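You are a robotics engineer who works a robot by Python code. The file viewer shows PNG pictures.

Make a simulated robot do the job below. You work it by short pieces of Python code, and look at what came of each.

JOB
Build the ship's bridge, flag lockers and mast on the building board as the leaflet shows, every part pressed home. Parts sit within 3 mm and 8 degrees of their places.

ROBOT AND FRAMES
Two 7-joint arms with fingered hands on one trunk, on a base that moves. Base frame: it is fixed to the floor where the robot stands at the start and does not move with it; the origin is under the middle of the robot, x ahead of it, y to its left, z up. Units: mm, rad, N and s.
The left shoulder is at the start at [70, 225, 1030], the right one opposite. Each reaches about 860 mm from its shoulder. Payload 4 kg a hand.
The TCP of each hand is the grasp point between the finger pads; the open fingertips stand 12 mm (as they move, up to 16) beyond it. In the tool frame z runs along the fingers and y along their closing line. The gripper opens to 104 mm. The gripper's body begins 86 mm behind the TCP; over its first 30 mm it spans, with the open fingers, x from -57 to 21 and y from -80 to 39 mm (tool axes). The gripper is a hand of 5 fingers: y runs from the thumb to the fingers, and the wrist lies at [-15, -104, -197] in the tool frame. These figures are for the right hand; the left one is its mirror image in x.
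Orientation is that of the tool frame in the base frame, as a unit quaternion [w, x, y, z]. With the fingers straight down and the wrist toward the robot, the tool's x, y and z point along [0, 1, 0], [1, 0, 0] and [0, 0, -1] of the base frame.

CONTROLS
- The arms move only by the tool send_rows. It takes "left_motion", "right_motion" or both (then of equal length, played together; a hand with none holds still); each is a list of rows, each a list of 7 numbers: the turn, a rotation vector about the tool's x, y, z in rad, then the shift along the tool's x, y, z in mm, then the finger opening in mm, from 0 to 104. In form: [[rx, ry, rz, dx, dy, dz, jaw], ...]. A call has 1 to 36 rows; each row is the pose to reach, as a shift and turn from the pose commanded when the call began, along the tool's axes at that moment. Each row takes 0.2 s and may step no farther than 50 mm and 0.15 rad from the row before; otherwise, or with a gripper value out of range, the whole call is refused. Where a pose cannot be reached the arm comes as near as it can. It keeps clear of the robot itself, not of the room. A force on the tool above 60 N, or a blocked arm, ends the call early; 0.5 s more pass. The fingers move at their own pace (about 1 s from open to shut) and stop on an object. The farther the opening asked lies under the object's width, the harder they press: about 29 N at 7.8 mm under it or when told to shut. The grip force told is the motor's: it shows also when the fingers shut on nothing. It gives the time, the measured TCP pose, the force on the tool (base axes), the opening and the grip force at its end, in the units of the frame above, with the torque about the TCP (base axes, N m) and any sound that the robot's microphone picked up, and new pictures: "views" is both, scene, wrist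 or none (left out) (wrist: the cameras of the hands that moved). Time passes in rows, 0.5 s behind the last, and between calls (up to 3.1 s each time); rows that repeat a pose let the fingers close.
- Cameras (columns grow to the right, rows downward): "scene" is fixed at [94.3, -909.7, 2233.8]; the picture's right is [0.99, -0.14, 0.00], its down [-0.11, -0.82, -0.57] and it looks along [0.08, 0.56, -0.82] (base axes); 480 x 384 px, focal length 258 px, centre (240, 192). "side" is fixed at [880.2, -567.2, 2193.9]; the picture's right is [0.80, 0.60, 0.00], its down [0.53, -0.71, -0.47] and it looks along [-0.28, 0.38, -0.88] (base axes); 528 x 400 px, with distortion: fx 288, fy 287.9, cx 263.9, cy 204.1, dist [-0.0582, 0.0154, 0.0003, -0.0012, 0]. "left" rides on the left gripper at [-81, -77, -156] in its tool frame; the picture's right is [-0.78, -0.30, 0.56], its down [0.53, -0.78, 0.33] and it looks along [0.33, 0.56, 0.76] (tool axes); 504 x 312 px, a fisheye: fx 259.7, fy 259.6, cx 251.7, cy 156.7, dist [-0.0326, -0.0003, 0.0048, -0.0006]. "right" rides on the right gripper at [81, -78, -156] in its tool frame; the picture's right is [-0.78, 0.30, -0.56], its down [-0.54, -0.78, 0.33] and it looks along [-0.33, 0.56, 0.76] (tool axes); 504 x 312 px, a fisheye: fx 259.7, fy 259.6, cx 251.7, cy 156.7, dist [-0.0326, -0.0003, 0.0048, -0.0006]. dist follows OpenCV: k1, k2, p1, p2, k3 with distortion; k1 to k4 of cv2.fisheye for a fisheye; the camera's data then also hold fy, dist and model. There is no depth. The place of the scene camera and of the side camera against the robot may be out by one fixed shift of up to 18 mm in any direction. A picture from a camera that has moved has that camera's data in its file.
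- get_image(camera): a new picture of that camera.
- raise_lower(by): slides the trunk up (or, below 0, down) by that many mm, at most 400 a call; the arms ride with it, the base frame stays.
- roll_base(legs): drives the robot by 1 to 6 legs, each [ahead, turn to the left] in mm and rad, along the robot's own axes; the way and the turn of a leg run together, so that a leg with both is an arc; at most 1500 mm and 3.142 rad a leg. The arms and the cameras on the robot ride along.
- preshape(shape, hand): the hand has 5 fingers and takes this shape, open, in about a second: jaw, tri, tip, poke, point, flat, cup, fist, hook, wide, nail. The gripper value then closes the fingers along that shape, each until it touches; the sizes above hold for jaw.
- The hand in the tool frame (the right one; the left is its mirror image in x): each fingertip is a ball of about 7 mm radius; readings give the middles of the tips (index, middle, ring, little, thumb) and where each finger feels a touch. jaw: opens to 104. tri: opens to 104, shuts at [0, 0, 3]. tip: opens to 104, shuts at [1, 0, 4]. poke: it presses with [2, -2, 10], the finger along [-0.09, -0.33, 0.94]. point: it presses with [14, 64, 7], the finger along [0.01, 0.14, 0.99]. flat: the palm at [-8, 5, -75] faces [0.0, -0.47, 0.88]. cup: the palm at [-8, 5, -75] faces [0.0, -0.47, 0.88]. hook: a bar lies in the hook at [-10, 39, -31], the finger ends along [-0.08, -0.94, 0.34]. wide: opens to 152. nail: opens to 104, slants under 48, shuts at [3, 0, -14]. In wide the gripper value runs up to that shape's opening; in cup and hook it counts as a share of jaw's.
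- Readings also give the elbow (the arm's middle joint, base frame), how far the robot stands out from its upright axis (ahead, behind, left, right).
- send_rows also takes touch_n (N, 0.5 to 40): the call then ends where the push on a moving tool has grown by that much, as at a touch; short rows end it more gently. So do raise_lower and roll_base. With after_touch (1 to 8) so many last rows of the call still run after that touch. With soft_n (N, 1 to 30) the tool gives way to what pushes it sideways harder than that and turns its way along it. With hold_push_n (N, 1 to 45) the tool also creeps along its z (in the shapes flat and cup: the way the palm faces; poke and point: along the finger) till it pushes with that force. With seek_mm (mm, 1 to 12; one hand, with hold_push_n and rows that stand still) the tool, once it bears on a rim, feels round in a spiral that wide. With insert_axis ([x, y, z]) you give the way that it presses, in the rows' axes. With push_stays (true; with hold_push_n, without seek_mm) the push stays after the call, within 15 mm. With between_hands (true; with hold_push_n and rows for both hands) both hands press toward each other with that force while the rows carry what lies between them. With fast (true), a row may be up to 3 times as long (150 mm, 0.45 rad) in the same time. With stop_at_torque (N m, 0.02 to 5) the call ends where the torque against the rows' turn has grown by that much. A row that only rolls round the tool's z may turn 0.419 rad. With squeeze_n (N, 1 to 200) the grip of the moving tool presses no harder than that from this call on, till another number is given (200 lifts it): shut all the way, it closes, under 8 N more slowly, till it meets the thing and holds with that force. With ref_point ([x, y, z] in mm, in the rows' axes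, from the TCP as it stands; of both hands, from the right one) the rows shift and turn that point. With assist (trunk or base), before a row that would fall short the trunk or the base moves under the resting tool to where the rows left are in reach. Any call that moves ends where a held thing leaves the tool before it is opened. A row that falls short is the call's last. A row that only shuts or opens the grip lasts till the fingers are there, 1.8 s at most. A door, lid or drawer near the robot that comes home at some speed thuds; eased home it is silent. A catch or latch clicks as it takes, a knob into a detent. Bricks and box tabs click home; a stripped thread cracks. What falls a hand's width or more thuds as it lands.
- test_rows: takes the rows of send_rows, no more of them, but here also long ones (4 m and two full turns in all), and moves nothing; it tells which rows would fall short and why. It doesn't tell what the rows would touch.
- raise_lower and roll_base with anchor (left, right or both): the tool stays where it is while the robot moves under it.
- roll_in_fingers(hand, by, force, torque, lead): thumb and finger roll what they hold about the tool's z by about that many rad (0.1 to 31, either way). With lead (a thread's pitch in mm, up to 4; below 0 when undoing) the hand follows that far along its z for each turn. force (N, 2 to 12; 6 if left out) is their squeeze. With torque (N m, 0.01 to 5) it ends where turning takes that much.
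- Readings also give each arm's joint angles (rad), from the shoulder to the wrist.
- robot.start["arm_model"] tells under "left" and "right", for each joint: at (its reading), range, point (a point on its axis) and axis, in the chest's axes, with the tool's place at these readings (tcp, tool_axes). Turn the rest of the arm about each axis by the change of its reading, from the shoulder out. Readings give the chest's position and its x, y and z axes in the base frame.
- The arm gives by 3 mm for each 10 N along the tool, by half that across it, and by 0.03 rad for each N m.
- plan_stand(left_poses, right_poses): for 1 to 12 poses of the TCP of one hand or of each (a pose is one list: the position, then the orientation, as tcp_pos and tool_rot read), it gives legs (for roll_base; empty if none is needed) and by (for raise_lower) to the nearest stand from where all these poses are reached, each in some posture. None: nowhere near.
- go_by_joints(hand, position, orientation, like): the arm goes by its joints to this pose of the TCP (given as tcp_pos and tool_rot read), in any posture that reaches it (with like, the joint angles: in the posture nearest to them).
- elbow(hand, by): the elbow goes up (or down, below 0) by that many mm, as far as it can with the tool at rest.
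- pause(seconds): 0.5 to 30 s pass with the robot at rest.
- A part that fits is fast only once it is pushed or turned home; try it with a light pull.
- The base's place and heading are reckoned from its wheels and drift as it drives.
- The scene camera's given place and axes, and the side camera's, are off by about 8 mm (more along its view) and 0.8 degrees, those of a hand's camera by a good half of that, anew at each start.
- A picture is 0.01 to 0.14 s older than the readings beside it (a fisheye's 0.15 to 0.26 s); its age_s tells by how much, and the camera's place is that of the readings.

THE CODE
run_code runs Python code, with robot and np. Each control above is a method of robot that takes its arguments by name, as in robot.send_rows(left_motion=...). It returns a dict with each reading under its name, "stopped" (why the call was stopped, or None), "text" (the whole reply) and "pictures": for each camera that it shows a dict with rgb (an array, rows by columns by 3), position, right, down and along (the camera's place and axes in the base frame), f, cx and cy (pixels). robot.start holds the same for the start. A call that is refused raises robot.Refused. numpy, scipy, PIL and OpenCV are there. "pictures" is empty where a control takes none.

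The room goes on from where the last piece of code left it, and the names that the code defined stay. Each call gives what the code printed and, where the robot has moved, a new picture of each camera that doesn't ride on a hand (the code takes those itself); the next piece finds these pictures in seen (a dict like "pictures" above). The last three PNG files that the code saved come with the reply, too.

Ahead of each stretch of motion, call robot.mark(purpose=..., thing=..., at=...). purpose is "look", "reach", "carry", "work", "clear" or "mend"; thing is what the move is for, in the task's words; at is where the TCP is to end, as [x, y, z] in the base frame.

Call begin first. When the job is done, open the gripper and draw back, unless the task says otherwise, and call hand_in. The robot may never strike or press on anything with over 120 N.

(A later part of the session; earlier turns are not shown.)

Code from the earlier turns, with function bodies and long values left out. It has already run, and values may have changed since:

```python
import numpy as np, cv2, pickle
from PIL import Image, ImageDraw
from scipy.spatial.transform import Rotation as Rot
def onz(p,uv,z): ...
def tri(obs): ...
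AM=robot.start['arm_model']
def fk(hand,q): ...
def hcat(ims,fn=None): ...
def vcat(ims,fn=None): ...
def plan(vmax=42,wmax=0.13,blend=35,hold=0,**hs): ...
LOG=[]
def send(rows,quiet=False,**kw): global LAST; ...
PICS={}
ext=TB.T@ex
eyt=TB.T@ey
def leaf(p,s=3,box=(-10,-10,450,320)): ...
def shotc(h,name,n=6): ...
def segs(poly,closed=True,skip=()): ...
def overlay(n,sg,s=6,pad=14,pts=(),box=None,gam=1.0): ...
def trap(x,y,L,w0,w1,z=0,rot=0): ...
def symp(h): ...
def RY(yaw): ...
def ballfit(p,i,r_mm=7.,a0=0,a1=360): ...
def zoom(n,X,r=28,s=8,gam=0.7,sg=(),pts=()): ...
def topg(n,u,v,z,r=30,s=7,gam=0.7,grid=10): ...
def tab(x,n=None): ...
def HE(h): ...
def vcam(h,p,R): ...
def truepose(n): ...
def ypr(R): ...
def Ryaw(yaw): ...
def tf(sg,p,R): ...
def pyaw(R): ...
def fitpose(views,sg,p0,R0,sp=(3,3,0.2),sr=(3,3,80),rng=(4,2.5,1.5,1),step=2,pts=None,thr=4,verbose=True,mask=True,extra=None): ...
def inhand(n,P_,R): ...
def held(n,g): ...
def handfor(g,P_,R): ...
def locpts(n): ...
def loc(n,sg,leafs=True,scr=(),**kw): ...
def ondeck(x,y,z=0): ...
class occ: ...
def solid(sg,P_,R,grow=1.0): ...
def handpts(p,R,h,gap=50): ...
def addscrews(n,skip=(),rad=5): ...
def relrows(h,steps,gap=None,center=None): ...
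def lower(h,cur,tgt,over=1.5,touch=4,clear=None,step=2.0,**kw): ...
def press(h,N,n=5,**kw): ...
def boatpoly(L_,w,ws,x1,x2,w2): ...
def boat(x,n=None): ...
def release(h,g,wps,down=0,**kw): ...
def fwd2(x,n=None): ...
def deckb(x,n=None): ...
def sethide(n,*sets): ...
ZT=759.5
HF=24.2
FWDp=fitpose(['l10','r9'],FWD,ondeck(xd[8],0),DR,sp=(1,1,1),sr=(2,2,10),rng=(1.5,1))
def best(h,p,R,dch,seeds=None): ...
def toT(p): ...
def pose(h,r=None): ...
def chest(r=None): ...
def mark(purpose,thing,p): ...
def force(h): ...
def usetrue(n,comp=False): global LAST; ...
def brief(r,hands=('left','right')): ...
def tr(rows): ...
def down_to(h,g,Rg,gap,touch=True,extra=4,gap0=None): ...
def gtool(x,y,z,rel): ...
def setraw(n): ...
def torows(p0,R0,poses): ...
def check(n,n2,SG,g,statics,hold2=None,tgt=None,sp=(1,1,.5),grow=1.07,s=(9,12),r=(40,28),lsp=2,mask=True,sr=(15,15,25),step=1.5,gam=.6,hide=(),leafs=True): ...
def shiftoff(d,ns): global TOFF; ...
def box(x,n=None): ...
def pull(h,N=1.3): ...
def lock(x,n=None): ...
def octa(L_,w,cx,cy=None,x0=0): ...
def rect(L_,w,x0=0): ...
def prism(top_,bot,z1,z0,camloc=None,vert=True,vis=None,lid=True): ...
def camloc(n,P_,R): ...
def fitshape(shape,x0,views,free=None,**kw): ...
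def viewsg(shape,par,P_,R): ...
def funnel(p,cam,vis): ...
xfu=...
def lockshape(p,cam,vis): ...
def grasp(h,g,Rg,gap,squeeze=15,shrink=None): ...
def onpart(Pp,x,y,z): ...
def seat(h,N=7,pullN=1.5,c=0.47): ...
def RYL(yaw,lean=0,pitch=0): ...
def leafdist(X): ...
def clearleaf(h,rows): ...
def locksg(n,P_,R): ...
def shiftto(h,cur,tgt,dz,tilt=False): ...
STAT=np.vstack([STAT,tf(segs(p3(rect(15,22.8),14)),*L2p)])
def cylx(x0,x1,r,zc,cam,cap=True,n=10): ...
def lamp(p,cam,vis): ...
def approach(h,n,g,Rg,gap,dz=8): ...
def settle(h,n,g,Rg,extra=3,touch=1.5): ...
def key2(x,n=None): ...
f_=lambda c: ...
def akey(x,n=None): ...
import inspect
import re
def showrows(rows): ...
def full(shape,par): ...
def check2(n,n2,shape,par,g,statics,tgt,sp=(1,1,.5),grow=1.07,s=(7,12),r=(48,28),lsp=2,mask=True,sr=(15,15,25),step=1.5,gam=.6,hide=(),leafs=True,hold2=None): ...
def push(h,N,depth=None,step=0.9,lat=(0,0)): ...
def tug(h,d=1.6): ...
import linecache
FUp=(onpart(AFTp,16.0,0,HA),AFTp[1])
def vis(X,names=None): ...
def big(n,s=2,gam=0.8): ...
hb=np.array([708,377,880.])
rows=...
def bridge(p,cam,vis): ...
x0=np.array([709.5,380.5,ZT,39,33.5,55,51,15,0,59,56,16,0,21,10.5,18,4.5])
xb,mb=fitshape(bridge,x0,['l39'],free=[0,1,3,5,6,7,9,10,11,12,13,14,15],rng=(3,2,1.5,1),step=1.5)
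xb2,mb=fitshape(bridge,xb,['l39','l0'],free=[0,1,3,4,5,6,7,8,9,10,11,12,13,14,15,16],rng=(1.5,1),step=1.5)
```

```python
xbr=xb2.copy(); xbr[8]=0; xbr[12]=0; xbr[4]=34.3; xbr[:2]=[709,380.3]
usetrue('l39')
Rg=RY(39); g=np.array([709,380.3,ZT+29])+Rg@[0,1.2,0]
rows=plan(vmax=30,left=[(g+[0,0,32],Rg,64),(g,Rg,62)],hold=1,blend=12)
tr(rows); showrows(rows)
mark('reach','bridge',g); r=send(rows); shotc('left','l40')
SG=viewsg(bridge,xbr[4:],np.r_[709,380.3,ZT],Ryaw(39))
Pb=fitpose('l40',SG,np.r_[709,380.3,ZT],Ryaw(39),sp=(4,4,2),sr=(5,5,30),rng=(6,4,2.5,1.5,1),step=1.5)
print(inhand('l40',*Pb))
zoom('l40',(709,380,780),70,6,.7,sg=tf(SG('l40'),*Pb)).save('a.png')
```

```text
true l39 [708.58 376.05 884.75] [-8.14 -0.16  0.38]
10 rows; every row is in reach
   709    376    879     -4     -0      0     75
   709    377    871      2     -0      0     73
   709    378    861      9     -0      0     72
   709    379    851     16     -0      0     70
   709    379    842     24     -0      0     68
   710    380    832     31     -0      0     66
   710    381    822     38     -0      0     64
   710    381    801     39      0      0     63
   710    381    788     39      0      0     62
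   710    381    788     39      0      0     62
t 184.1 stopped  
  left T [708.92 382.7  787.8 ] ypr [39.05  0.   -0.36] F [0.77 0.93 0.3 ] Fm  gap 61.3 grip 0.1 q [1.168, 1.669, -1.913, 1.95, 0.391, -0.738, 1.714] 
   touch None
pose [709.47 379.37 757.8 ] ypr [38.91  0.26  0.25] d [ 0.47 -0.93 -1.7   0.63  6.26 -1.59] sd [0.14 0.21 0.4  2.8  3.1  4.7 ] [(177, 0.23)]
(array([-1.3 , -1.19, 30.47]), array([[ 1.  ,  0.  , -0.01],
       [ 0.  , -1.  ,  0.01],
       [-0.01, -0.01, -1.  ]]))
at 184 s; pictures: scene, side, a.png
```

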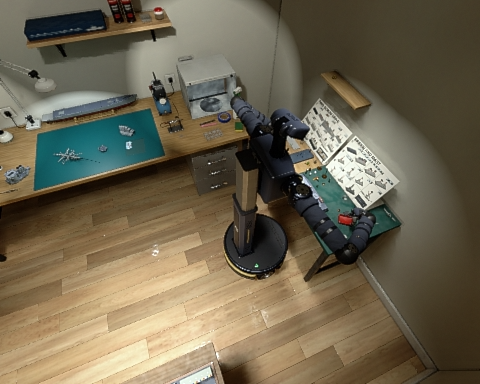

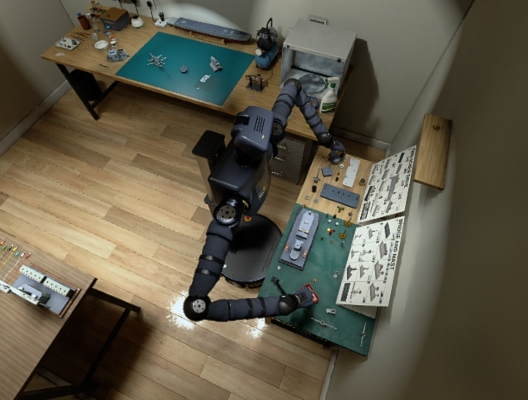

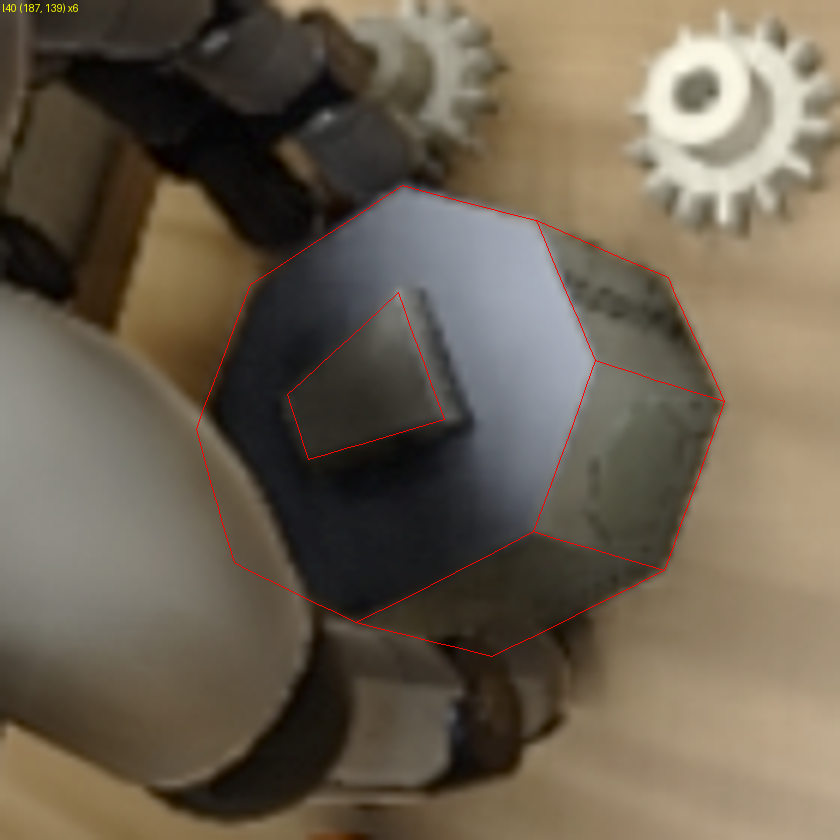

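```python
kc=np.asarray(STAT)[12:16].reshape(-1,3).mean(0); print(kc,(kc-FWDp[0])@FWDp[1])
tBr=(onpart(FWDp,((kc-FWDp[0])@FWDp[1])[0],0,HF),FWDp[1]); print(tBr[0])
r=send({'left_motion':[[0,0,0,0,0,0,0.]]*2},squeeze_n=18)
shotc('left','l41')
Pb=fitpose('l41',SG,*held('l41',inhand('l40',*Pb)),sp=(3,3,1),sr=(15,15,30),rng=(4,2.5,1.5,1),step=1.5)
gBr=inhand('l41',*Pb); print(gBr)
zoom('l41',(709,380,780),70,5,.7,sg=tf(SG('l41'),*Pb)).save('a.png')
p0,R0=usetrue('l41')
hp,hR=handfor(gBr,tBr[0]+[0,0,14],tBr[1]); print(hp,ypr(hR))
rows=plan(left=[(p0+[0,0,85],R0,0),((752,215,905),RY(15),0),((735,40,900),RY(5),0),(hp+[0,0,32],hR,0),(hp,hR,0)],hold=2,blend=40)
tr(rows); showrows(rows)
```

```text
[676.41 -98.29 822.34] [14.04  0.   29.07]
[676.41 -98.29 817.47]
t 185.4 stopped  
  left T [708.99 382.99 788.  ] ypr [39.05 -0.07 -0.22] F [0.18 0.68 0.6 ] Fm [-0.02 -0.21  0.08] gap 45.3 grip 17.9 q [1.168, 1.67, -1.911, 1.95, 0.393, -0.738, 1.712] 
   touch [[-9.2, 24.8, 4.1], [8.9, 25.5, 4.3], None, None, [-1.5, -26.8, 2.9]]
pose [709.86 379.18 759.67] ypr [38.83  0.45  0.63] d [ 0.29 -0.54  1.62  2.53  6.22 -1.18] sd [0.16 0.2  0.34 2.92 4.13 4.93] [(160, 0.17)]
(array([-1.91, -1.31, 28.85]), array([[ 1.  ,  0.  , -0.02],
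       [ 0.  , -1.  ,  0.01],
       [-0.02, -0.01, -1.  ]]))
true l41 [709.51 381.63 788.51] [38.97 -0.08 -0.41]
[677.48 -95.85 860.29] [-0.52 -0.52 -1.06]
18 rows; left hand would fall short: row 13 (row 13: joint 4 at its end (1 is at the shoulder); short by 21.0 mm and 0.017 rad; another posture of the arm reaches the last pose; with assist the robot looks for a place from which the rows are in reach)
   710    382    812     39     -0     -0      0
   710    382    850     39     -0     -0      0
   714    364    877     37     -0     -0      0
   724    324    884     31     -0     -0      0
   734    285    892     25     -0     -0      0
   744    245    899     19     -0     -0      0
   751    204    904     14     -0     -0      0
   747    164    904     12      0      0      0
   743    122    902     10      0      0      0
   739     80    901      7      0      0      0
   733     39    900      5     -0     -0      0
   718      0    898      3     -0     -0      0
   702    -39    896      2     -0     -1      0
   686    -76    893      0     -0     -1      0
   678    -95    879     -0     -1     -1      0
   677    -96    860     -1     -1     -1      0
   677    -96    860     -1     -1     -1      0
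   677    -96    860     -1     -1     -1      0
at 185 s; pictures: scene, side, a.png
```

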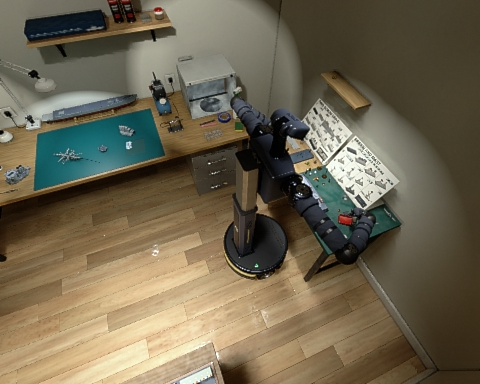

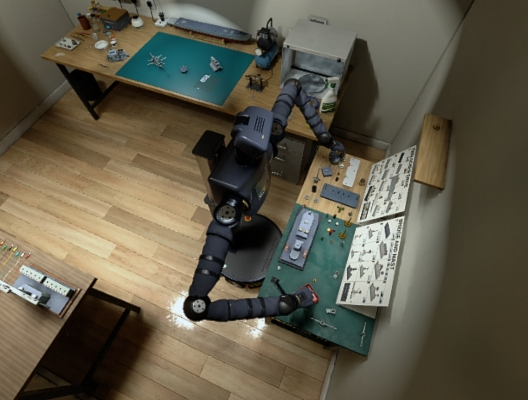

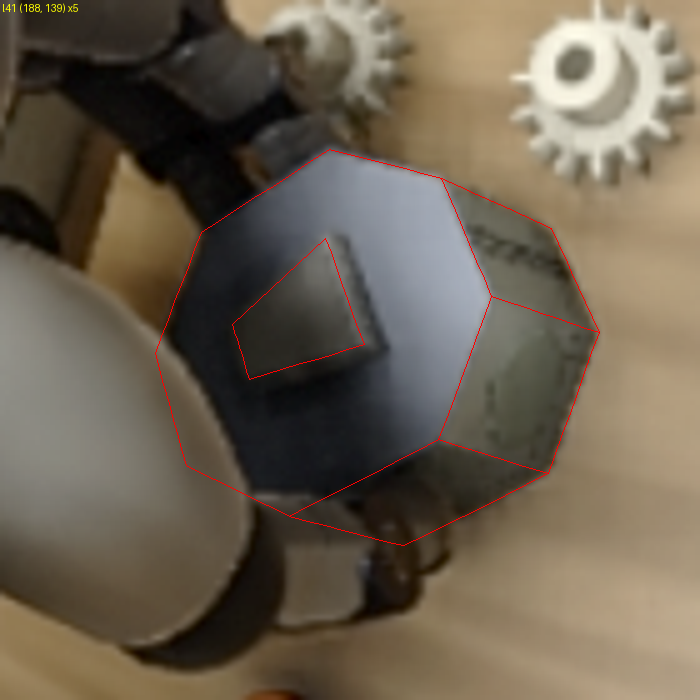

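```python
c,C=chest(); print(c, np.array(AM['left']['range']))
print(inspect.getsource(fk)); print(np.array(AM['left']['point']))
def marg(h,q): rg=np.array(AM[h]['range']); m=np.minimum(q-rg[:,0],rg[:,1]-q); return int(m.argmin())+1,round(m.min(),2)
T_={'bridge hi':((677,-96,895),RY(-1)),'bridge':((677,-96,846),RY(-1)),'cap pick':((655,135,772),RY(-60)),'cap put':((675,-248,866),RY(-1)),'wheel pick':((686,280,772),RY(-62)),'wheel put':((676,-98,900),RY(-1)),'mast pick':((644,193,790),RY(-30)),'mast put':((676,-98,930),RY(-1))}
for k,(p,R) in T_.items():
    print(k,[(dz,)+(lambda b:(b[1],b[0][3].round(2),marg('left',b[0])))(best('left',np.array(p,float),R,(0,0,dz))) for dz in(0,60,120,180)])
```

```text
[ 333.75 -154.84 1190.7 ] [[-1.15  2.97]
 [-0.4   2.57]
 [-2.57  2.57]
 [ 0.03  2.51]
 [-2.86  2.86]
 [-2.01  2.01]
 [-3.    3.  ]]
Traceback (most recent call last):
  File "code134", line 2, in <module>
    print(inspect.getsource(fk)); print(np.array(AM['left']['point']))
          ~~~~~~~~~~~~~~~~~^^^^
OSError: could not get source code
at 185 s; pictures: none, as the robot has not moved
```

```python
print(np.array(AM['left']['point']))
def marg(h,q): rg=np.array(AM[h]['range']); m=np.minimum(q-rg[:,0],rg[:,1]-q); return int(m.argmin())+1,float(round(m.min(),2))
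T_={'bridge hi':((677,-96,895),RY(-1)),'bridge':((677,-96,846),RY(-1)),'cap pick':((655,135,772),RY(-60)),'cap put':((675,-248,866),RY(-1)),'wheel pick':((686,280,772),RY(-62)),'wheel put':((676,-98,900),RY(-1)),'mast pick':((644,193,790),RY(-30)),'mast put':((676,-98,930),RY(-1))}
for k,(p,R) in T_.items():
    print(k,[(dz,)+(lambda b:(float(b[1]),float(b[0][3].round(2)),marg('left',b[0])))(best('left',np.array(p,float),R,(0,0,dz))) for dz in(0,60,120,180)])
T_={'dome pick':((835,-20,772),RY(20)),'dome put':((690,-82,890),RY(90)),'plat pick':((900,-288,778),RY(0)),'plat2':((930,-475,778),RY(90)),'yard':((895,-538,772),RY(90)),'syard':((1090,-522,772),RY(0)),'disc':((720,-537,772),RY(0)),'topm':((620,-368,772),RY(0)),'top0':((676,-100,1040),RY(0)),'top45':((676,-100,1040),RY(45)),'top90':((676,-100,1040),RY(90))}
for k,(p,R) in T_.items():
    print(k,[(dz,)+(lambda b:(float(b[1]),float(b[0][3].round(2)),marg('right',b[0])))(best('right',np.array(p,float),R,(0,0,dz))) for dz in(-60,0,60,120,180)])
```

```text
[[ 69.8 155.    0.1]
 [ 69.8 225.    0.1]
 [150.5 278.2 -21.3]
 [348.5 393.7 -56. ]
 [399.4 350.8  20.2]
 [469.8 240.4 185.4]
 [502.9 240.4 141.4]]
bridge hi [(0, 0.0, 2.49, (4, 0.03)), (60, 0.0, 2.39, (4, 0.13)), (120, 0.0, 2.25, (4, 0.26)), (180, 0.0, 2.09, (4, 0.43))]
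bridge [(0, 0.0, 2.41, (4, 0.11)), (60, 0.0, 2.28, (4, 0.24)), (120, 0.0, 2.12, (4, 0.4)), (180, 0.0, 1.93, (4, 0.58))]
cap pick [(0, 0.0, 2.13, (4, 0.39)), (60, 0.0, 1.97, (4, 0.54)), (120, 0.0, 1.78, (4, 0.73)), (180, 0.0, 1.57, (4, 0.95))]
cap put [(0, 0.0, 2.05, (6, 0.28)), (60, 0.0, 1.96, (2, 0.28)), (120, 0.0, 1.83, (6, 0.4)), (180, 0.0, 1.66, (6, 0.47))]
wheel pick [(0, 0.0, 1.7, (4, 0.81)), (60, 0.0, 1.55, (4, 0.96)), (120, 0.0, 1.37, (4, 1.15)), (180, 0.0, 1.12, (4, 1.09))]
wheel put [(0, 0.0, 2.49, (4, 0.02)), (60, 0.0, 2.39, (4, 0.12)), (120, 0.0, 2.26, (4, 0.25)), (180, 0.0, 2.1, (4, 0.41))]
mast pick [(0, 0.0, 2.23, (4, 0.28)), (60, 0.0, 2.08, (4, 0.44)), (120, 0.0, 1.9, (4, 0.61)), (180, 0.0, 1.69, (4, 0.82))]
mast put [(0, 2.6, 2.51, (4, 0.0)), (60, 0.0, 2.45, (4, 0.07)), (120, 0.0, 2.33, (4, 0.18)), (180, 0.0, 2.18, (4, 0.33))]
dome pick [(-60, 0.0, 1.54, (2, 0.44)), (0, 0.0, 1.42, (2, 0.42)), (60, 0.0, 1.26, (2, 0.39)), (120, 0.0, 1.05, (2, 0.32)), (180, 0.0, 0.74, (2, 0.21))]
dome put [(-60, 0.0, 2.07, (4, 0.45)), (0, 0.0, 2.02, (4, 0.49)), (60, 0.0, 1.94, (4, 0.57)), (120, 0.0, 1.82, (4, 0.69)), (180, 0.0, 1.67, (2, 0.75))]
plat pick [(-60, 0.0, 1.79, (4, 0.72)), (0, 0.0, 1.69, (6, 0.83)), (60, 0.0, 1.54, (6, 0.95)), (120, 0.0, 1.36, (2, 0.85)), (180, 0.0, 1.12, (2, 0.73))]
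plat2 [(-60, 0.0, 0.85, (6, 0.58)), (0, 0.0, 0.67, (4, 0.64)), (60, 0.3, 0.23, (4, 0.19)), (120, 18.3, 0.13, (4, 0.09)), (180, 40.5, 0.13, (4, 0.09))]
yard [(-60, 0.0, 0.9, (6, 0.59)), (0, 0.0, 0.72, (6, 0.58)), (60, 0.1, 0.35, (4, 0.31)), (120, 16.3, 0.13, (4, 0.09)), (180, 38.7, 0.13, (4, 0.09))]
syard [(-60, 0.0, 0.57, (4, 0.53)), (0, 2.1, 0.15, (4, 0.11)), (60, 21.1, 0.13, (4, 0.09)), (120, 45.8, 0.13, (4, 0.09)), (180, 75.6, 0.13, (4, 0.09))]
disc [(-60, 0.0, 2.23, (4, 0.28)), (0, 0.0, 2.1, (4, 0.41)), (60, 0.0, 1.95, (4, 0.57)), (120, 0.0, 1.76, (4, 0.75)), (180, 0.0, 1.55, (4, 0.97))]
topm [(-60, 38.1, 2.51, (4, 0.0)), (0, 0.0, 2.47, (4, 0.04)), (60, 0.0, 2.28, (4, 0.23)), (120, 0.0, 2.08, (4, 0.44)), (180, 0.0, 1.85, (4, 0.66))]
top0 [(-60, 0.0, 2.18, (4, 0.34)), (0, 0.0, 2.23, (4, 0.29)), (60, 0.0, 2.24, (4, 0.27)), (120, 0.0, 2.21, (4, 0.3)), (180, 0.0, 2.14, (6, 0.28))]
top45 [(-60, 0.0, 2.27, (4, 0.24)), (0, 0.0, 2.32, (4, 0.19)), (60, 0.0, 2.34, (4, 0.18)), (120, 0.0, 2.3, (4, 0.21)), (180, 0.0, 2.23, (4, 0.28))]
top90 [(-60, 0.0, 2.09, (4, 0.42)), (0, 0.0, 2.14, (4, 0.37)), (60, 0.0, 2.15, (4, 0.36)), (120, 0.0, 2.13, (4, 0.39)), (180, 0.0, 2.06, (4, 0.45))]
at 185 s; pictures: none, as the robot has not moved
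```

```python
mark('carry','bridge',hp)
r=robot.raise_lower(by=80); LAST=r; LOG.append(r['text']); brief(r)
p0,R0=pose('left')
rows=plan(left=[((752,215,905),RY(15),0),((735,40,900),RY(5),0),(hp+[0,0,32],hR,0),(hp,hR,0)],hold=2,blend=40)
if tr(rows) and p0[2]>860:
    r=send(rows); shotc('left','l42'); shotc('right','r54')
    vcat([big('l42',2),big('r54',2)],'b.png')
```

```text
t 186.9 stopped  
  left T [710.19 380.9  867.5 ] ypr [39.05  0.04 -0.25] F [-0.18  0.46  0.3 ] Fm  gap 43.2 grip 18.3 q [1.201, 1.674, -1.936, 1.953, 0.401, -0.744, 1.698] 
   touch [[-9.4, 24.8, 4.1], [8.3, 24.5, 4.1], None, None, [-0.3, -25.9, 2.7]]
  right T [ 764.24 -490.76  964.2 ] ypr [50.09 -0.06  0.25] F [ 0.17 -0.15 -0.6 ] Fm  gap 38.7 grip 0.0 q [1.496, 1.494, -1.84, 1.993, 1.772, -0.677, -0.565] 
   touch None
16 rows; every row is in reach
t 190.3 stopped  
  left T [679.48 -96.75 858.4 ] ypr [-0.49 -0.61 -0.98] F [ 0.1  -0.03  0.1 ] Fm [ 0.01  0.02 -0.6 ] gap 43.0 grip 18.4 q [1.014, 0.536, -1.918, 2.272, 0.164, -1.644, 1.899] 
   touch [[-7.9, 25.4, 4.6], [8.0, 25.0, 4.1], None, None, [-0.4, -26.7, 3.4]]
at 190 s; pictures: scene, side, b.png
```

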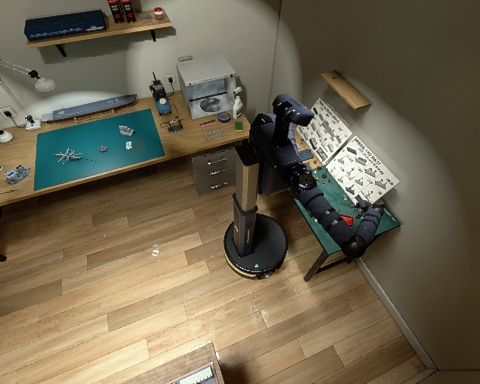

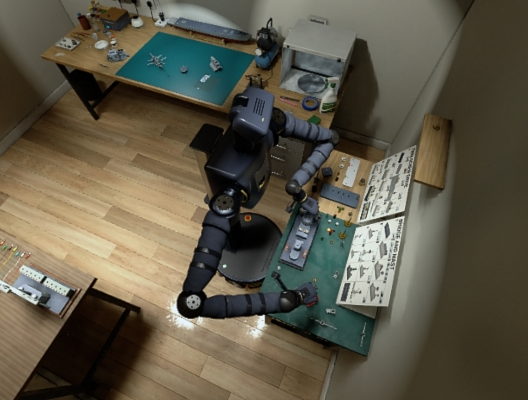

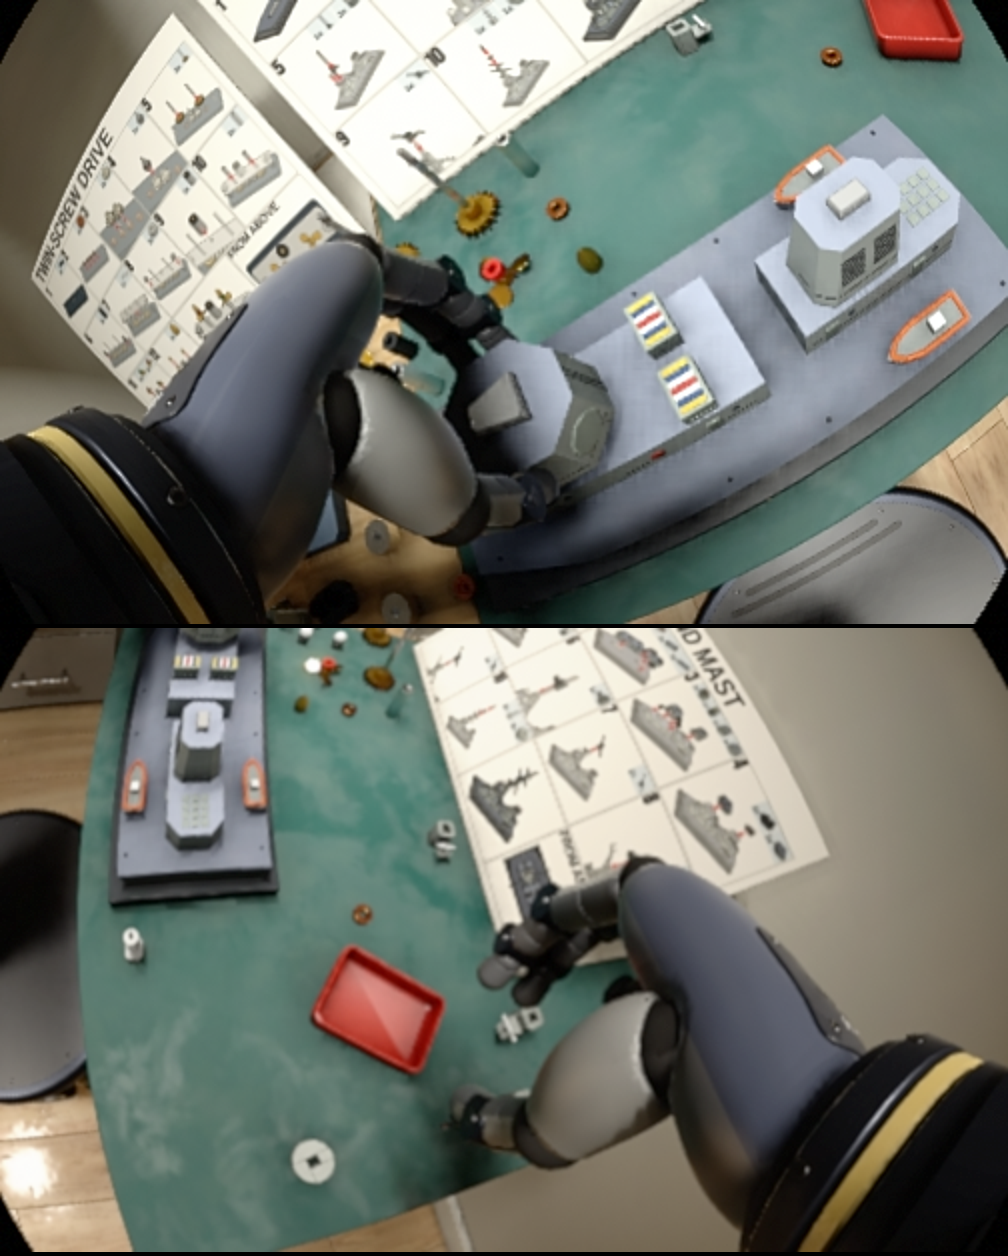

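```python
from scipy.spatial import ConvexHull
def hull(X): return ConvexHull(np.asarray(X,float).reshape(-1,3)).equations
def seen_from(c,X,hulls,eps=0.4):
    ok=np.ones(len(X),bool); D=c-X
    for E in hulls:
        a=X@E[:,:3].T+E[:,3]+eps; b=D@E[:,:3].T     # inside where a+t*b<0
        with np.errstate(divide='ignore',invalid='ignore'): t=-a/b
        lo=np.where(b<0,t,0).max(1); hi=np.where(b>0,t,1).min(1)
        ok&=~((np.maximum(lo,0)<np.minimum(hi,1))&~((np.abs(b)<1e-9)&(a>0)).any(1))
    return ok
def visible(n,sg,hulls,piece=2.):
    c=PICS[n]['position']; out=[]
    for a,b in np.asarray(sg,float):
        k=max(1,int(np.linalg.norm(b-a)/piece)); t=np.linspace(0,1,k+1); ok=seen_from(c,a+((t[1:]+t[:-1])/2)[:,None]*(b-a),hulls)
        i=0
        while i<k:
            if ok[i]:
                j=i
                while j<k and ok[j]: j+=1
                out.append((a+t[i]*(b-a),a+t[j]*(b-a))); i=j
            else: i+=1
    return np.array(out).reshape(-1,2,3)
S_=np.asarray(STAT); print(len(S_))
def upr(sg,z0): X=np.asarray(sg).reshape(-1,3); Y=X.copy(); Y[:,2]=z0; return np.vstack([X,Y])
FUb=tf(np.array(prism(octa(xfu[5],xfu[6],xfu[7],x0=xfu[8]),octa(*xfu[9:12]),xfu[4],0)[0]),*FUp)
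HULLS=[hull(upr(S_[6:12],793.4)),hull(upr(S_[38:44],793.4)),hull(FUb),hull(upr(S_[48:52],817.5)),hull(upr(S_[52:56],817.5))]
STAT2=np.vstack([S_[:12],S_[16:44],S_[48:56],FUb[:8]])
def check3(n,n2,shape,par,g,tgt,**kw):
    h=PICS[n]['hand']; A=full(shape,par); sp=kw.get('sp',(1,1,.5)); sr=kw.get('sr',(15,15,25)); lsp=kw.get('lsp',2); step=kw.get('step',1.5); mask=kw.get('mask',True); grow=kw.get('grow',1.07)
    rg=(5,3,2,1) if lsp>2 else (4,2.5,1.5,1)
    with occ(n,solid(A,*held(n,g),grow),*kw.get('hide',())): loc(n,visible(n,STAT2,HULLS),kw.get('leafs',True),sp=lsp,rng=rg)
    H_=held(n,g); off=lambda P_:(P_[0]-tgt[0],np.degrees(Rot.from_matrix(P_[1]@tgt[1].T).as_rotvec()))
    print('held',*off(H_)); SG=viewsg(shape,par,*H_)
    P_=fitpose(n,SG,*H_,sp=sp,sr=sr,rng=kw.get('rng',(2.5,1.5,1)),step=step,mask=mask); print('off target 1',*off(P_))
    if n2:
        hp_=handpts(*truepose(n),h,PICS[n]['gap'])
        with occ(n2,solid(A,*P_,grow),*hp_,*kw.get('hide',())): loc(n2,visible(n2,STAT2,HULLS),kw.get('leafs',True),sp=lsp,rng=rg)
        with occ(n2,*hp_[:2]): P_=fitpose([n,n2],SG,*P_,sp=(1.5,1.5,1.5),sr=sr,rng=(2,1.5,1),step=step,mask=mask)
        print('off target 2',*off(P_))
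    c=P_[0]+P_[1]@A.reshape(-1,3).mean(0)
    ims=[[zoom(m,c,rr,k,kw.get('gam',.6),sg=tf(SG(m),*P_) if o else ()) for m,k,rr in zip([n,n2],kw.get('s',(5,7)),kw.get('r',(55,34))) if m] for o in(1,0)]
    (vcat([hcat(i) for i in ims],'a.png') if n2 else hcat([i[0] for i in ims],'a.png'))
    return P_
cur=check3('l42',None,bridge,xbr[4:],gBr,tBr,lsp=3,s=(6,),r=(60,))
overlay('l42',visible('l42',STAT2,HULLS),3).save('b.png')
```

```text
56
Traceback (most recent call last):
  File "code137", line 44, in <module>
    cur=check3('l42',None,bridge,xbr[4:],gBr,tBr,lsp=3,s=(6,),r=(60,))
  File "code137", line 31, in check3
    with occ(n,solid(A,*held(n,g),grow),*kw.get('hide',())): loc(n,visible(n,STAT2,HULLS),kw.get('leafs',True),sp=lsp,rng=rg)
                                                             ~~~^^^^^^^^^^^^^^^^^^^^^^^^^^^^^^^^^^^^^^^^^^^^^^^^^^^^^^^^^^^^^
numpy._core._exceptions._UFuncNoLoopError: ufunc 'matmul' did not contain a loop with signature matching types (dtype('float64'), dtype('<U3')) -> None
at 190 s; pictures: none, as the robot has not moved
```

```python
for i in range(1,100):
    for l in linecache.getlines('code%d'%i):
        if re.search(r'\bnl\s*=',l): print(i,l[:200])
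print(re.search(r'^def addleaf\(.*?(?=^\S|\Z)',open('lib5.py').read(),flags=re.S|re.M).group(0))
nl=np.cross(ext,eyt); print(nl)
cur=check3('l42',None,bridge,xbr[4:],gBr,tBr,lsp=3,s=(6,),r=(60,))
overlay('l42',visible('l42',STAT2,HULLS),3).save('b.png')
```

```text
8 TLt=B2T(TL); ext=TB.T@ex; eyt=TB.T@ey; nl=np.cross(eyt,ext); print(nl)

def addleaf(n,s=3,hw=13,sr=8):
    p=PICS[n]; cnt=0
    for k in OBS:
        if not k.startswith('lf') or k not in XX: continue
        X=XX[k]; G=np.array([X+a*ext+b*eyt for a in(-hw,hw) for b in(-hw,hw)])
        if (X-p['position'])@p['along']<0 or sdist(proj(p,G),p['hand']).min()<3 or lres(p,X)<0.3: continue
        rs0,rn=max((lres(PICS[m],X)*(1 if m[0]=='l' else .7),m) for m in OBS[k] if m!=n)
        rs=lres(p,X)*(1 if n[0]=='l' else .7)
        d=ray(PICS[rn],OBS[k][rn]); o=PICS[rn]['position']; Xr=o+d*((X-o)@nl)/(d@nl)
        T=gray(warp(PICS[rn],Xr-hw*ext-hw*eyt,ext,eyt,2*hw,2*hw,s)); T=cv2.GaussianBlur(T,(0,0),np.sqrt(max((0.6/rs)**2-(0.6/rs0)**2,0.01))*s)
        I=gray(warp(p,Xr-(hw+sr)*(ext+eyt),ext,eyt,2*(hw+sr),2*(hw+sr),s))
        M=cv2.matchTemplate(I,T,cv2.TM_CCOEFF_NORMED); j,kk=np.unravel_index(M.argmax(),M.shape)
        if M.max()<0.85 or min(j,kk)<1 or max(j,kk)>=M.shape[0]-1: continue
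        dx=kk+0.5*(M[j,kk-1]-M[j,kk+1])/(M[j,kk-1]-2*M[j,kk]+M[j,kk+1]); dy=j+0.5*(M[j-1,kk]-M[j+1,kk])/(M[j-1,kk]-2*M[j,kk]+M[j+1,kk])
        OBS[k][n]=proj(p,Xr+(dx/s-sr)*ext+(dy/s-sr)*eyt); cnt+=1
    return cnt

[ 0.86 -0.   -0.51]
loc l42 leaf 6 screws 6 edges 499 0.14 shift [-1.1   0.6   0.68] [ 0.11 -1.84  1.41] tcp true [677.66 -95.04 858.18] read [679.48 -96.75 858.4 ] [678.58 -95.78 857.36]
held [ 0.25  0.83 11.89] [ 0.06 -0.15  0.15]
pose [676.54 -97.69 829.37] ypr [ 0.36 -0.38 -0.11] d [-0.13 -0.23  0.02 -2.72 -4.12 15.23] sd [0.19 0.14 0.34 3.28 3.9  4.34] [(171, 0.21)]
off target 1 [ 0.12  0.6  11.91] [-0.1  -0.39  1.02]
at 190 s; pictures: a.png, b.png
```

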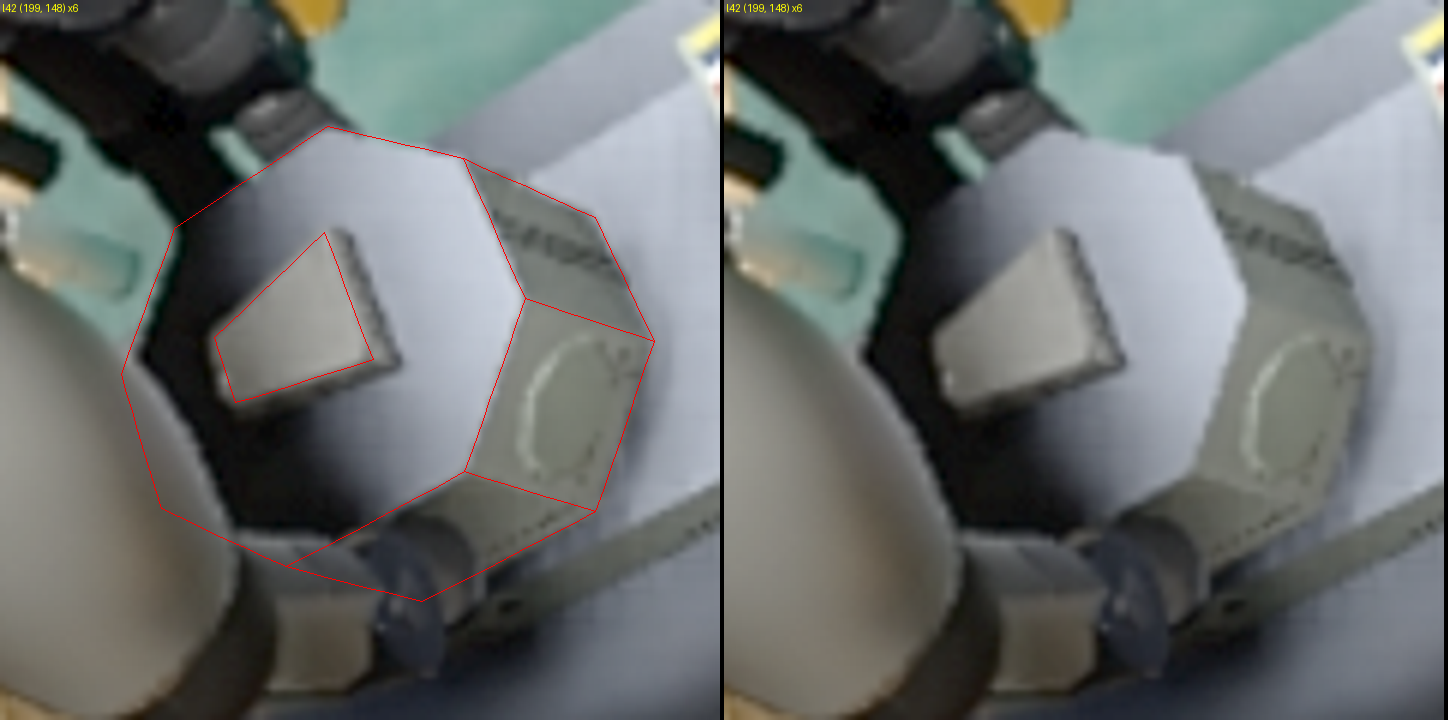

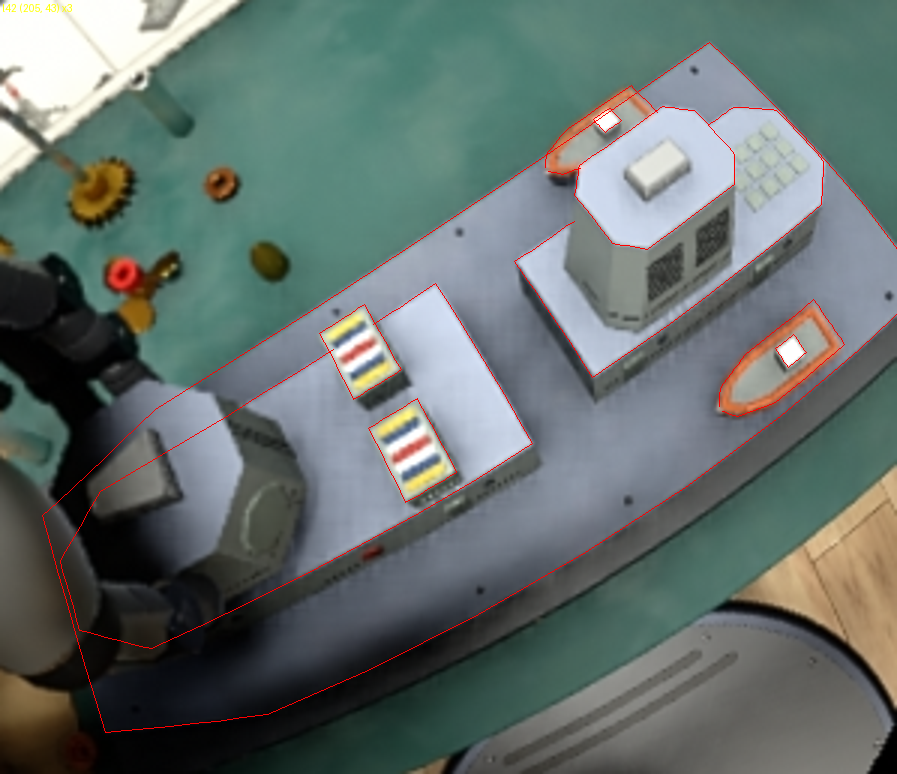

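```python
gBr=inhand('l42',*cur)
mark('work','bridge',handfor(gBr,*tBr)[0])
r=lower('left',cur,tBr,touch=4,over=3.5,clear=3)
shotc('left','l43')
cur=check3('l43',None,bridge,xbr[4:],gBr,tBr,s=(5,),r=(60,))
```

```text
shift [ -0.12  -0.6  -11.91] turn [ 0.1   0.39 -1.02]
t 192.9 stopped stopped in row 9 (left hand): the force on the tool changed by as much as was asked; the c HEARD snap
  left T [678.01 -96.04 845.1 ] ypr [-1.39  0.01 -0.73] F [ 0.1  -2.31 -1.1 ] Fm  gap 43.0 grip 18.1 q [1.0, 0.539, -1.927, 2.243, 0.152, -1.604, 1.883] 
   touch [[-7.8, 25.1, 4.2], [9.3, 24.6, 4.0], None, None, [-0.1, -26.9, 3.5]]
loc l43 leaf 6 screws 6 edges 511 0.15 shift [ 0.19  0.18 -0.5 ] [ 1.72  0.68 -1.28] tcp true [677.86 -95.77 846.48] read [678.01 -96.04 845.1 ] [677.69 -96.13 846.92]
held [-0.02  0.02  0.21] [ 0.13  0.21 -0.05]
pose [676.2  -97.87 817.54] ypr [-1.85  0.37  0.47] d [ -0.2    0.39  -0.14   6.24   2.5  -20.03] sd [0.22 0.13 0.35 3.32 4.22 4.67] [(166, 0.2)]
off target 1 [-0.22  0.41  0.07] [ 0.49  0.35 -1.19]
at 193 s; pictures: scene, side, a.png
```

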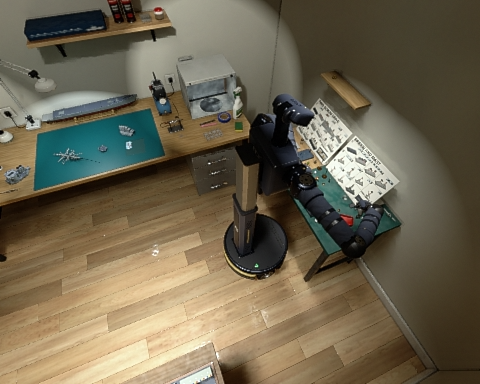

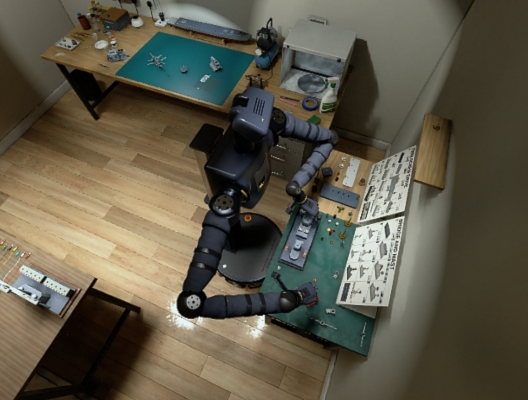

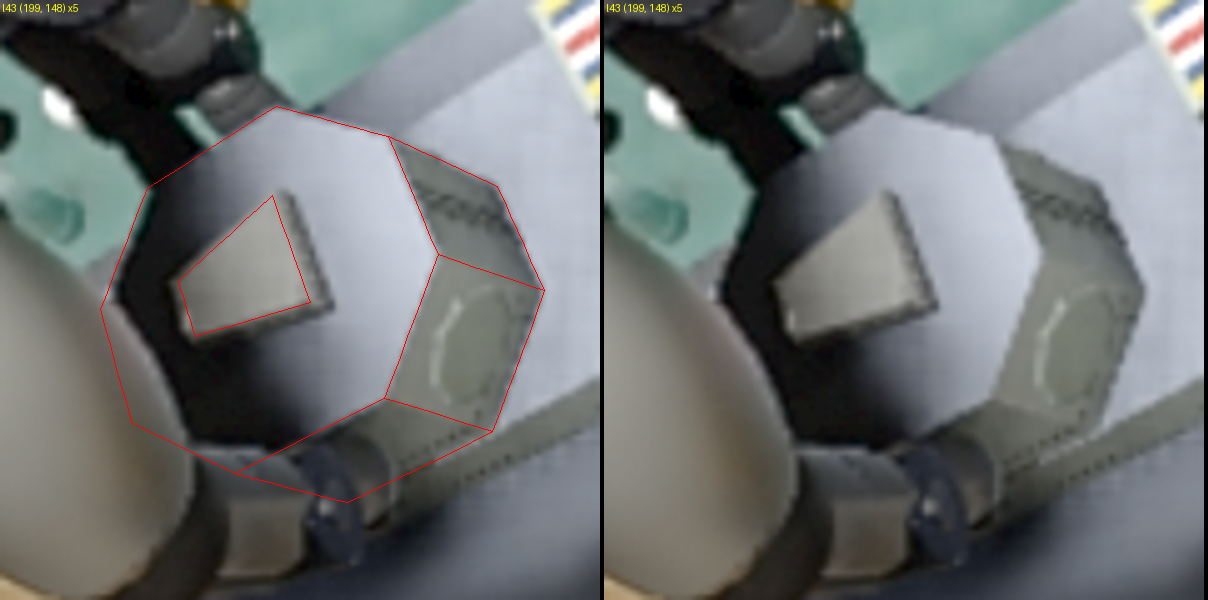

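```python
r=tug('left',0.9); shotc('left','l44')
BRp=tBr
hcat([zoom(n,(655,135,765),24,9,.5) for n in('r40','l23','l10')]+[topg('l23',655,135,768,27,8,.5)],'a.png')
print(vis((655,135,765)))
hcat([Image.fromarray(leaf(PICS[n],9,b)) for n,b in [('l3',(355,30,80,85)),('r17',(355,30,80,85))]],'b.png')
```

```text
t 193.8 stopped  
  left T [677.89 -96.11 845.2 ] ypr [-1.23 -0.15 -0.75] F [ 1.12 -2.38 -3.7 ] Fm [ 1.4  -1.81 -2.42] gap 43.0 grip 17.7 q [0.998, 0.538, -1.927, 2.243, 0.15, -1.607, 1.883] 
   touch [[-8.5, 24.8, 3.8], [9.1, 24.6, 4.0], None, None, [0.1, -27.0, 3.6]]
rose [-0.12 -0.07  0.1 ]
[('r40', 253, [600, 35, 992]), ('r39', 258, [599, 35, 996]), ('r37', 261, [601, 36, 1001]), ('r38', 261, [601, 36, 1001]), ('r36', 265, [604, 34, 1005]), ('l7', 301, [676, 111, 1065]), ('l8', 301, [677, 110, 1065]), ('l10', 301, [677, 112, 1065]), ('l9', 302, [675, 109, 1065]), ('l24', 306, [676, 110, 1070]), ('l23', 307, [676, 108, 1071]), ('l25', 307, [675, 109, 1070]), ('l39', 329, [617, 302, 1047]), ('l43', 400, [596, -177, 1010]), ('l44', 401, [595, -177, 1011]), ('l42', 407, [595, -177, 1021]), ('r26', 437, [604, -233, 996]), ('r25', 439, [607, -232, 1001]), ('r24', 445, [603, -237, 1005]), ('r31', 446, [610, -234, 1012]), ('r30', 447, [610, -234, 1015]), ('r29', 453, [613, -235, 1023]), ('l0', 455, [514, 13, 1180])]
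at 194 s; pictures: scene, side, a.png, b.png
```

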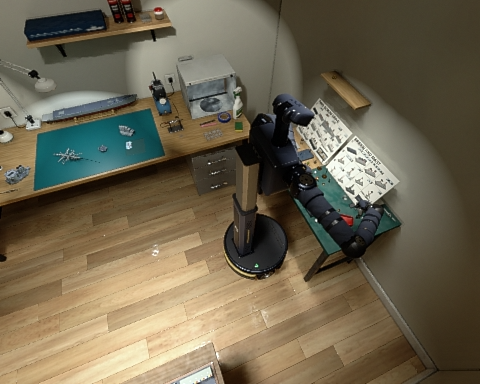

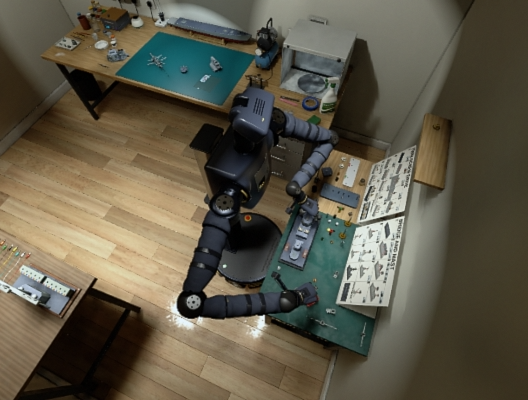

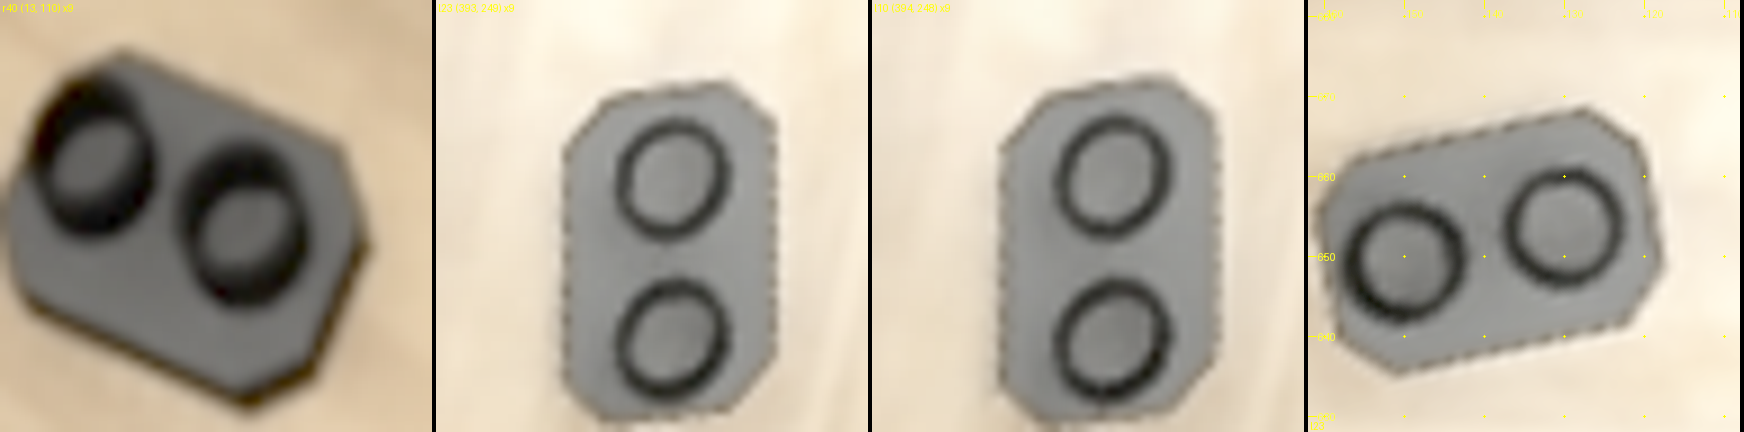

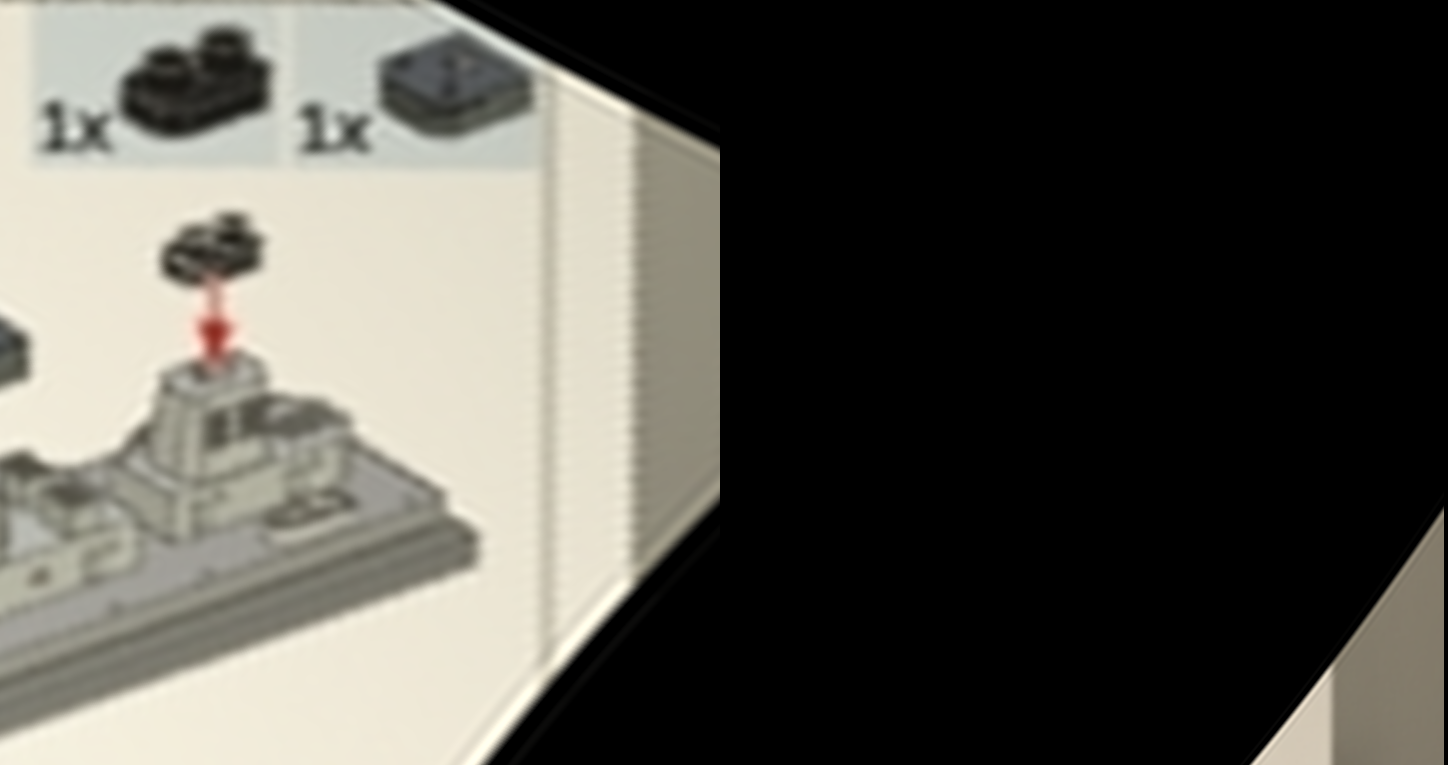

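```python
def circ(x,y,r,z,n=12): a=np.arange(n)*2*np.pi/n; r=r*(1+1/np.cos(np.pi/n))/2; return np.c_[x+r*np.cos(a),y+r*np.sin(a),np.full(n,z)]
def capsh(p,cam,vis):
    H,L_,w,c_,Lb,wb,rx,ro,ri,rh=p
    sg,vis=prism(octa(L_,w,c_),octa(Lb,wb,c_),H,0,cam,vis=vis)
    for s in(-1,1): sg+=segs(circ(s*rx,0,ri,H+rh))
    return sg,vis
x0=np.array([651.7,140,ZT,11,9,41,27,6,41,27,10,7.5,6,6])
xc,mc=fitshape(capsh,x0,['r40','l23','l10','r36'],free=[0,1,3,4,5,6,7,10,12,13],rng=(2.5,1.5,1),step=1.2)
def wheel(p,cam,vis):
    H,L_,w,cx,cy,kx,kL,k0,k1,kh,ins=p
    o=lambda i: symp([(L_/2-i,w/2-cy-i*.5),(L_/2-cx-i*.5,w/2-i),(-L_/2+i,w/2-i)])
    sg,vis=prism(o(0),o(ins),H,0,cam,vis=vis)
    return sg+segs(trap(kx,0,kL,k0,k1,H+kh)),vis
x0=np.array([688.5,277.5,ZT,-60.5,16,54,56,9,10,-3,11,5.5,10,4.3,0])
xw,mw=fitshape(wheel,x0,['l39'],free=[0,1,3,5,6,7,8,9,10,11,12],rng=(3,2,1.5,1),step=1.5)
xw2,mw=fitshape(wheel,xw,['l39','r29','r24','l0'],free=[0,1,3,4,5,6,7,8,9,10,11,12,13,14],rng=(2,1.5,1),step=1.5)
vcat([hcat([zoom(n,(652,140,765),24,8,.5,sg=mc(xc,n)) for n in('r40','l23','r36')]),hcat([zoom('l39',(687,278,770),36,7,.7,sg=mw(xw2,'l39'))]+[zoom(n,(687,278,770),20,12,.6,sg=mw(xw2,n)) for n in('r29','r24')])],'a.png')
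for p,y in[((652,140,772),11),((652,140,850),11),((675,-248,866),-1)]:
    b=best('right',np.array(p,float),RY(y),(0,0,0)); print(p,b,marg('right',b[0]))
```

```text
fit [651.94 138.66 759.5   12.24   8.4   41.48  28.45   6.05  41.    27.    10.53   7.5    7.03  10.49] n [161, 114, 113, 152] med [0.11, 0.17, 0.28, 0.17]
fit [689.73 278.67 759.5  -61.    16.    56.91  56.47   8.09  11.23  -5.75   9.19   4.16   8.28   4.3    0.  ] n [175] med [0.13]
fit [689.88 278.8  759.5  -61.01  16.89  56.03  56.15   7.85  11.18  -6.27   9.19   5.49   8.71   5.43  -0.53] n [209, 74, 70, 35] med [0.09, 0.25, 0.18, 0.5]
(652, 140, 772) (array([ 0.46, -0.4 , -1.57,  1.12, -0.18, -1.35,  1.43]), np.float64(22.1), np.float64(0.052), array([ 533.18, -236.41, 1001.73]), np.float64(0.0)) (2, 0.0)
(652, 140, 850) (array([ 0.58, -0.4 , -1.57,  1.32, -0.05, -1.55,  1.41]), np.float64(21.2), np.float64(0.052), array([ 566.38, -236.73, 1020.7 ]), np.float64(0.0)) (2, 0.0)
(675, -248, 866) (array([ 0.04,  0.47, -0.91,  2.32, -0.23, -1.61,  0.97]), np.float64(0.0), np.float64(0.0), array([ 423.92, -517.38,  966.38]), np.float64(0.19)) (4, 0.19)
at 194 s; pictures: a.png
```

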